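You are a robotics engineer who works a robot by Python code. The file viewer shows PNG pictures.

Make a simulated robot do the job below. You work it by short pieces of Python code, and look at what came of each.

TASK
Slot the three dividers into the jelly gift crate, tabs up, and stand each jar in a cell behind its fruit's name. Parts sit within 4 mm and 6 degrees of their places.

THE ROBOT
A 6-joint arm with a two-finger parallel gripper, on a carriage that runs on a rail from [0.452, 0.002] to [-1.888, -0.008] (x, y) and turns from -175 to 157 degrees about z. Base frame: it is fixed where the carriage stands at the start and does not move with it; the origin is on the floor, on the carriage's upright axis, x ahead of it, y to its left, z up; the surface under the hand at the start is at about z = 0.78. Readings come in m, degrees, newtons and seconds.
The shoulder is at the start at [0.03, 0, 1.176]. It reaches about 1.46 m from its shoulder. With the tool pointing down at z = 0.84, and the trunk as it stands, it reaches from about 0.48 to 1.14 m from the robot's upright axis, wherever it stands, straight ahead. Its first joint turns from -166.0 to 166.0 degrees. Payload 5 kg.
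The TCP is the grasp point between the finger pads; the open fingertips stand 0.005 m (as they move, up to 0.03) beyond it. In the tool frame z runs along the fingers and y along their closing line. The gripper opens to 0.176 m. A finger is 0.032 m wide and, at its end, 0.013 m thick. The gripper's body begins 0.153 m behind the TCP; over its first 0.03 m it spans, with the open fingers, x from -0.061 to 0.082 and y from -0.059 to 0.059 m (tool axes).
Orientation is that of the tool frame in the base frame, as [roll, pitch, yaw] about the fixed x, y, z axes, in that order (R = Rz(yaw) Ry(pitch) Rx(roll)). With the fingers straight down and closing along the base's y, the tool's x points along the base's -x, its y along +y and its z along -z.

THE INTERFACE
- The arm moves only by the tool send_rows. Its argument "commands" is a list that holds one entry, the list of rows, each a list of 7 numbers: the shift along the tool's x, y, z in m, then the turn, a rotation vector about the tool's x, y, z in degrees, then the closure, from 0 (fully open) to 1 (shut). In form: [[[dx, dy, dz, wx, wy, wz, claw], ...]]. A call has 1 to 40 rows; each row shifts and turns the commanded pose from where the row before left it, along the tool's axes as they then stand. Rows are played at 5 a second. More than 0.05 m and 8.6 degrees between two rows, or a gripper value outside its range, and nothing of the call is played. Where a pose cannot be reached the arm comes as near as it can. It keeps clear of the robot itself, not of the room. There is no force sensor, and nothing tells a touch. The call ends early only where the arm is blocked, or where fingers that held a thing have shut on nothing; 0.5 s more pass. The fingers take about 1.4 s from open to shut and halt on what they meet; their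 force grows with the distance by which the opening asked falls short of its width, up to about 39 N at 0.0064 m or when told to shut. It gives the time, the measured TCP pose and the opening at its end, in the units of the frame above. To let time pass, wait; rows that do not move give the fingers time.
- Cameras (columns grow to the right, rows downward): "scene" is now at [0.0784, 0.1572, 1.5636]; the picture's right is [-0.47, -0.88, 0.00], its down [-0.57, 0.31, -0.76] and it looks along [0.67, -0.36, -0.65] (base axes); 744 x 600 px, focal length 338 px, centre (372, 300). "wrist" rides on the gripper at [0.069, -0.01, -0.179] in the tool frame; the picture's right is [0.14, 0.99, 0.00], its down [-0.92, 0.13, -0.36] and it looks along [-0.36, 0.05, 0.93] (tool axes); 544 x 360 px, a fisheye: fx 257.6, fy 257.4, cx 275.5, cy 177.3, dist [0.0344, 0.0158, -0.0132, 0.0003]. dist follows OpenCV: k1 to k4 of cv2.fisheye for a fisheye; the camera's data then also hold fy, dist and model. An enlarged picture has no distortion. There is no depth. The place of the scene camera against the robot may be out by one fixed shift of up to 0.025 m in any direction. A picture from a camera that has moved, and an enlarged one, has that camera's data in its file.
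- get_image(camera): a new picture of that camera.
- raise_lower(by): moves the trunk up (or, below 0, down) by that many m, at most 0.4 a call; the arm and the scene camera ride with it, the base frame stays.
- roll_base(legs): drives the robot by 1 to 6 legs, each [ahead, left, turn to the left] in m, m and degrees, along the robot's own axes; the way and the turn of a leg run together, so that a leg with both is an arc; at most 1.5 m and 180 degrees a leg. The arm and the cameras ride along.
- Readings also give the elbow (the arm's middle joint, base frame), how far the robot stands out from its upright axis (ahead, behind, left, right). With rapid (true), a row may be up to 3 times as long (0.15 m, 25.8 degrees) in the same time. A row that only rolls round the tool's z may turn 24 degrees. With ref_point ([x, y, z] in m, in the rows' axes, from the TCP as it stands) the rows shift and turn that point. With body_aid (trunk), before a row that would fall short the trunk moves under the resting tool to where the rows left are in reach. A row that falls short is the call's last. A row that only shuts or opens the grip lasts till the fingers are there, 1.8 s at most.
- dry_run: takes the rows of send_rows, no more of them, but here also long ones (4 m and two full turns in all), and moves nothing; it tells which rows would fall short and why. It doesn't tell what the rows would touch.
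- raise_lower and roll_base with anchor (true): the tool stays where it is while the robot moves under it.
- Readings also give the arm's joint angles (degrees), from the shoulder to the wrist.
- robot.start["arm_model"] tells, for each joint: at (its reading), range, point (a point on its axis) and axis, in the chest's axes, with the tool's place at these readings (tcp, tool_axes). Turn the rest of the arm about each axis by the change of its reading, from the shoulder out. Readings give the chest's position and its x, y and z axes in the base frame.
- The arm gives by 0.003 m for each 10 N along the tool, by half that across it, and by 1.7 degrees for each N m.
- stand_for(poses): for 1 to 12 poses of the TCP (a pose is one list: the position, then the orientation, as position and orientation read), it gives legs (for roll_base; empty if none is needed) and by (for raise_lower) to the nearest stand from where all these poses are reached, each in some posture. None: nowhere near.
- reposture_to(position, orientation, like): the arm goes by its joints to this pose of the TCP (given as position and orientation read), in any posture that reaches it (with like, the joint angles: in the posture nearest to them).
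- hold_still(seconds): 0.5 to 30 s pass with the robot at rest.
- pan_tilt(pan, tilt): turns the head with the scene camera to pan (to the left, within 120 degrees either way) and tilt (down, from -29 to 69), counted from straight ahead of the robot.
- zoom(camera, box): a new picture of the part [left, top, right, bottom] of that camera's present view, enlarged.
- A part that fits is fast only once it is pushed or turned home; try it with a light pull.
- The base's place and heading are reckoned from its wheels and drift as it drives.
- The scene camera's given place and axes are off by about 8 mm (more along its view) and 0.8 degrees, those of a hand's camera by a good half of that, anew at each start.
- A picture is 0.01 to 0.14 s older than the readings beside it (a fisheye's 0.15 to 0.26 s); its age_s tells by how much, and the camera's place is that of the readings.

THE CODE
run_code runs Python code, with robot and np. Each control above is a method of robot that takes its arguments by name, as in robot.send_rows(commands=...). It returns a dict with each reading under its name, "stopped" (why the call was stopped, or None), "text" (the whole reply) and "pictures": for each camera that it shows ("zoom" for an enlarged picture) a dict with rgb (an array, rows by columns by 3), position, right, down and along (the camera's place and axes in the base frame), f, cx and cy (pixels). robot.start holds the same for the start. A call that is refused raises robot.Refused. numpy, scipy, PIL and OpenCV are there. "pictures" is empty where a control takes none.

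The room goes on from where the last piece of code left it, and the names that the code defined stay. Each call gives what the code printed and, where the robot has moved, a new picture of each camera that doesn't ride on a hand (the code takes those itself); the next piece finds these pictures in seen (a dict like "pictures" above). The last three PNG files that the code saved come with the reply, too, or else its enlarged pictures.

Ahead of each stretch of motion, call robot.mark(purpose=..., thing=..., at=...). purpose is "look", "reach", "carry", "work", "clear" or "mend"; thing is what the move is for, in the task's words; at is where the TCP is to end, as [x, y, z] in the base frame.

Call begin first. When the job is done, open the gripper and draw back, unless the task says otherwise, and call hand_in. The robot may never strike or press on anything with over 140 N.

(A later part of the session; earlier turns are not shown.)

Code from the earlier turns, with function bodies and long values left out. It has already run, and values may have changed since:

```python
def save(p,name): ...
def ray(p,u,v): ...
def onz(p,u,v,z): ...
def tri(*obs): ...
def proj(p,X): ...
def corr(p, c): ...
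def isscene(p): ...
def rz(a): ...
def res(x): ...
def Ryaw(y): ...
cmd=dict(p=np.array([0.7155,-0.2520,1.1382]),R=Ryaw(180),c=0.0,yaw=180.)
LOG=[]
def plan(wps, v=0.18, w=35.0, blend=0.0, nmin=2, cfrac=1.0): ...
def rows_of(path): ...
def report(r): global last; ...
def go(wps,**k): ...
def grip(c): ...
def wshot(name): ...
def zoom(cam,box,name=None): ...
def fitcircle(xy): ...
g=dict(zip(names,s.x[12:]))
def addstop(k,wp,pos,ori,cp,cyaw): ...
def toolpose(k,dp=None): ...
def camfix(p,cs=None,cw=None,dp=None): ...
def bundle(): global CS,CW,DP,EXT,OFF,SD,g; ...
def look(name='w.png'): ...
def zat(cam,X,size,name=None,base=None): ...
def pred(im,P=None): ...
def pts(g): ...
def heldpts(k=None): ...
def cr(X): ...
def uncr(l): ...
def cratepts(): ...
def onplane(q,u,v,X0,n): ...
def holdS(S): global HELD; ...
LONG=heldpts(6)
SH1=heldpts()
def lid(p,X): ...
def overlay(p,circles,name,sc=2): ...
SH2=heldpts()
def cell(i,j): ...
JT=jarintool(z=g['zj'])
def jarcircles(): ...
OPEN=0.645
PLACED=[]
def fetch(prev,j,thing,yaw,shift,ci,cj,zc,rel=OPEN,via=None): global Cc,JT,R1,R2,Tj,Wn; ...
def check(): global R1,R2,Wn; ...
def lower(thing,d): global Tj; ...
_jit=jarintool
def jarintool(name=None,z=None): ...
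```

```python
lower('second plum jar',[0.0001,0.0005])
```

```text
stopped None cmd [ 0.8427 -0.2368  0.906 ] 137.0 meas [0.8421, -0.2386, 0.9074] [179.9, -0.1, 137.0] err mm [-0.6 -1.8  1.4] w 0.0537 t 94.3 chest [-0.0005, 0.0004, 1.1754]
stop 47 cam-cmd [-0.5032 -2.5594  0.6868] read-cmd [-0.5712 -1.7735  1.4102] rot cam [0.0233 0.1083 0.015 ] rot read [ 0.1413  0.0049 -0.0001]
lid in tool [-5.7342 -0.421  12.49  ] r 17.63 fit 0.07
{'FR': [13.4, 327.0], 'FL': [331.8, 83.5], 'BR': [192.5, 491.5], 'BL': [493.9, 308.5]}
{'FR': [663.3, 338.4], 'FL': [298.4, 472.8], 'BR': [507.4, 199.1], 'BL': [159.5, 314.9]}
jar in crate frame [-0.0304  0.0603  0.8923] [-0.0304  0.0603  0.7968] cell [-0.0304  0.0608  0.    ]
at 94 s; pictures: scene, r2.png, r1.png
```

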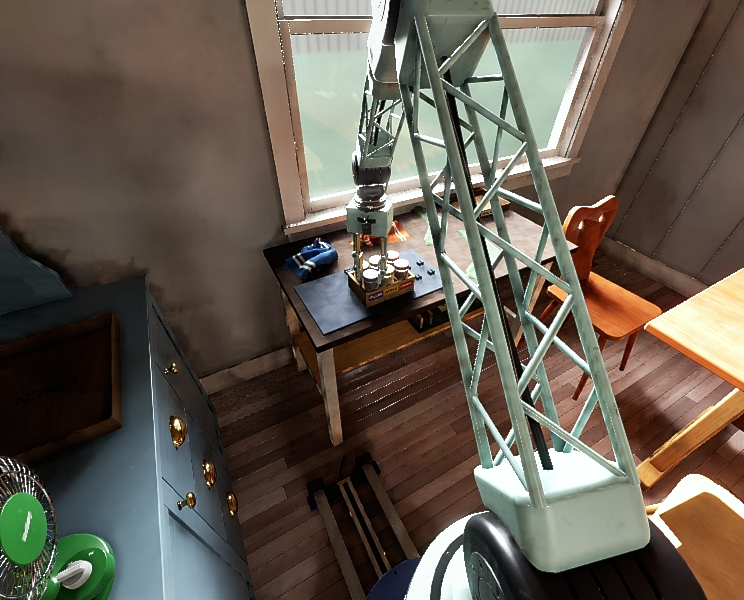

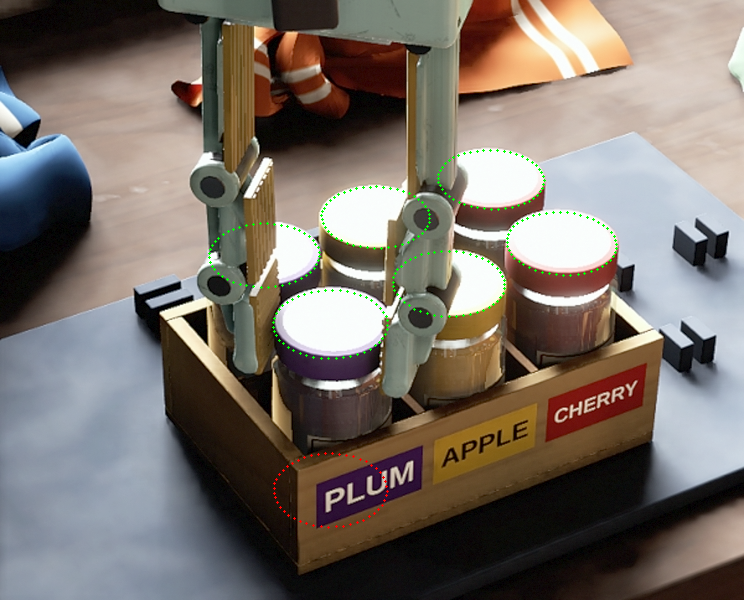

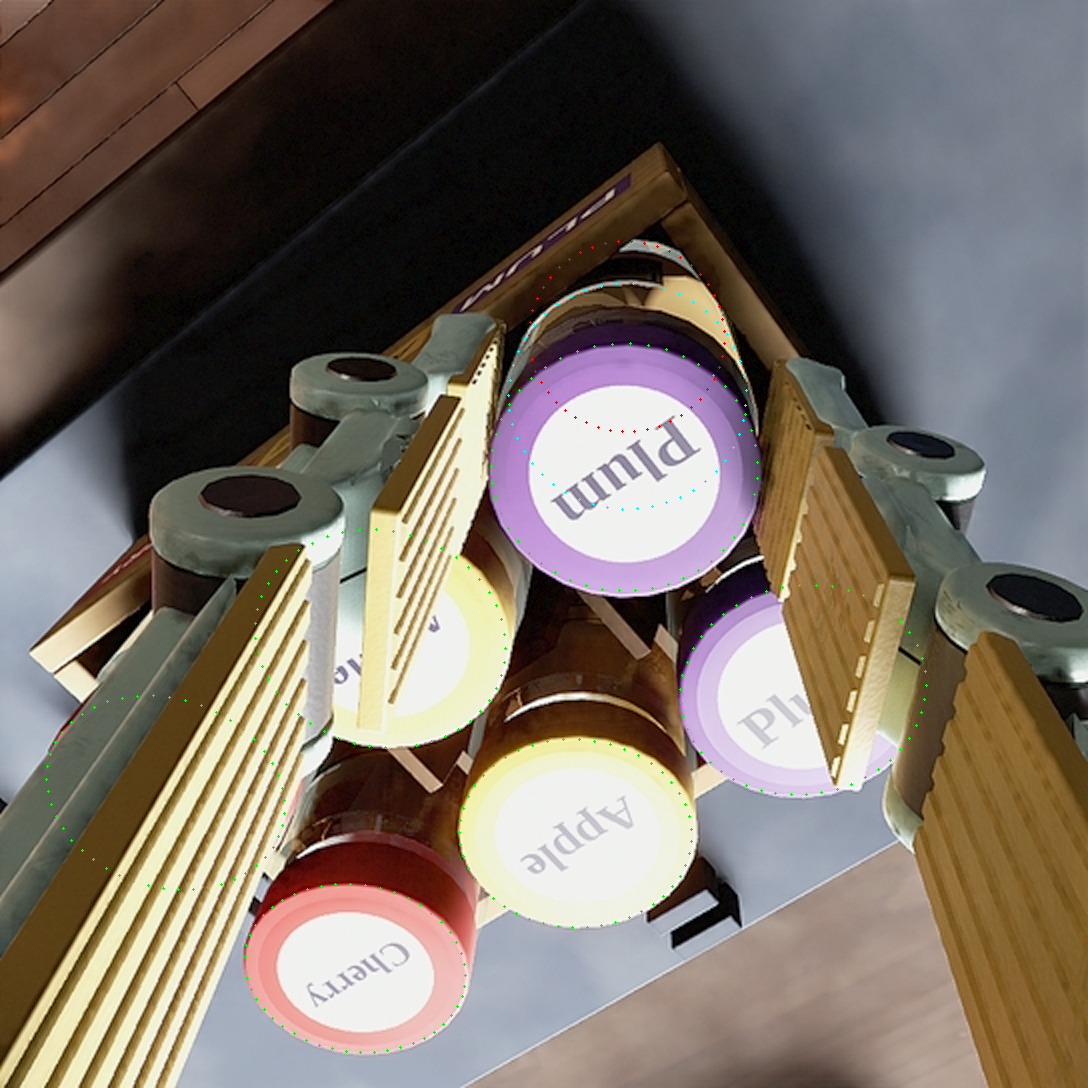

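```python
t,R=toolpose(len(LOG));PLACED.append(t+R.apply(JT));p0=cmd['p'].copy()
robot.mark(purpose='clear',thing='second plum jar',at=[p0[0],p0[1],1.06])
grip(OPEN)
r=go([([p0[0],p0[1],0.95],137.,OPEN),([p0[0],p0[1],1.06],137.,0.0)],v=0.13)
Wn=look(None)
V1=zat('wrist',[g['cx'],g['cy'],0.87],170,'v1.png');pred(V1,{k:X for k,X in cratepts().items() if len(k)==2})
for n,d in [('L',LONG),('S1',SH1),('S2',SH2)]: print(n,end=' ');pred(V1,{k:X for k,X in d.items() if X[2]>0.84})
V2=zat('scene',[g['cx'],g['cy'],0.85],90,'v2.png');pred(V2,{k:X for k,X in cratepts().items() if len(k)==2})
for X in PLACED:
    try:
        uv,c_,r_,e=lid(V1,X);print(np.round(cr(np.r_[c_,X[2]])*1e3,1),round(r_*1e3,2),round(e*1e3,2))
    except Exception as ex: print(ex)
```

```text
stopped None cmd [ 0.8427 -0.2368  0.906 ] 137.0 meas [0.8429, -0.2392, 0.906] [-179.9, -0.1, 137.0] err mm [ 0.2 -2.4  0. ] w 0.0622 t 94.9 chest [-0.0006, 0.0004, 1.1754]
stopped None cmd [ 0.8427 -0.2368  1.06  ] 137.0 meas [0.8437, -0.2369, 1.06] [179.8, 0.1, 137.2] err mm [ 1.  -0.1  0. ] w 0.1753 t 97.1 chest [-0.0006, 0.0004, 1.1753]
stop 49 cam-cmd [ 0.8035  0.5392 -0.5306] read-cmd [ 1.0288 -0.0735  0.    ] rot cam [ 0.0038 -0.0725  0.0748] rot read [ 0.0784 -0.2094  0.2002]
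{'FR': [72.2, 269.9], 'FL': [356.0, 48.7], 'BR': [227.7, 435.6], 'BL': [500.9, 252.2]}
L {'hLl': [418.6, 166.7], 'hLr': [164.9, 349.5], 'hLtl': [307.0, 257.0], 'hLtr': [260.0, 290.7]}
S1 {'hn': [171.2, 212.4], 'hf': [304.5, 367.4], 'htn': [217.0, 283.5], 'htf': [254.9, 327.2]}
S2 {'hn': [261.5, 143.7], 'hf': [391.7, 309.0], 'htn': [309.9, 216.4], 'htf': [346.9, 263.2]}
{'FR': [652.7, 313.7], 'FL': [249.6, 462.1], 'BR': [480.5, 159.8], 'BL': [96.2, 287.7]}
[-30.   -0.6 894. ] 17.74 0.13
[294.6  -2.5 894.2] 247.57 10.44
[-28.6 -62.9 894.2] 17.28 0.14
[ 31.9 -62.7 894.4] 17.43 0.16
[ 31.7  60.6 893.7] 17.72 0.14
[-29.6  60.8 894.3] 17.61 0.12
at 97 s; pictures: scene, v1.png, v2.png
```

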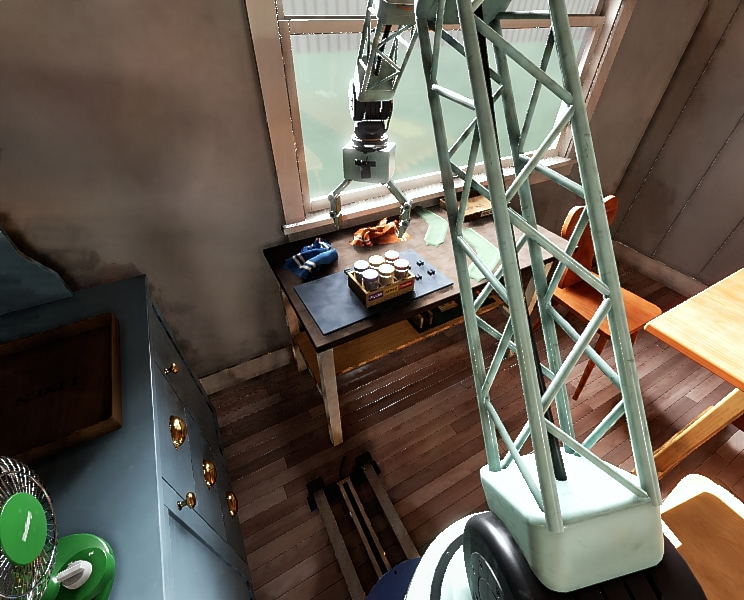

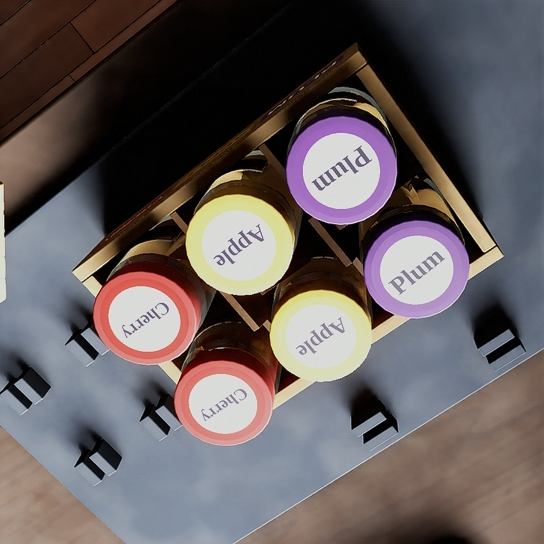

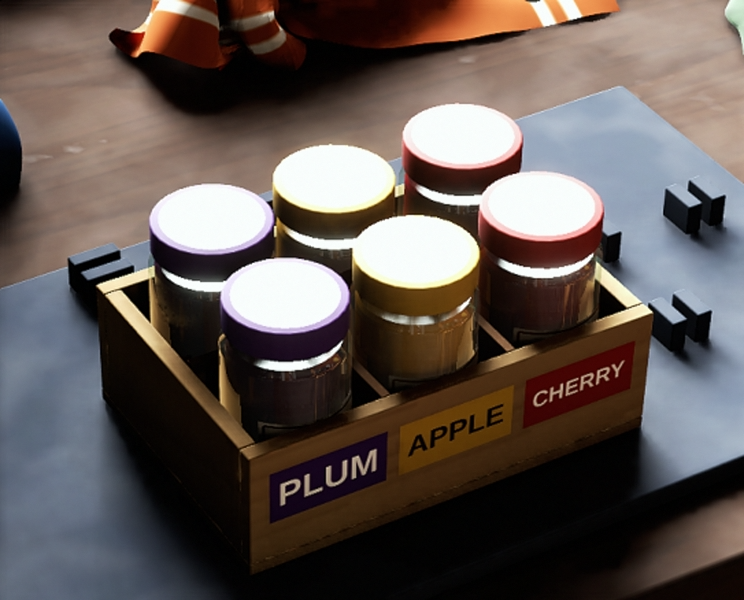

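Request:
hand_in()

```text
Handed in.
```

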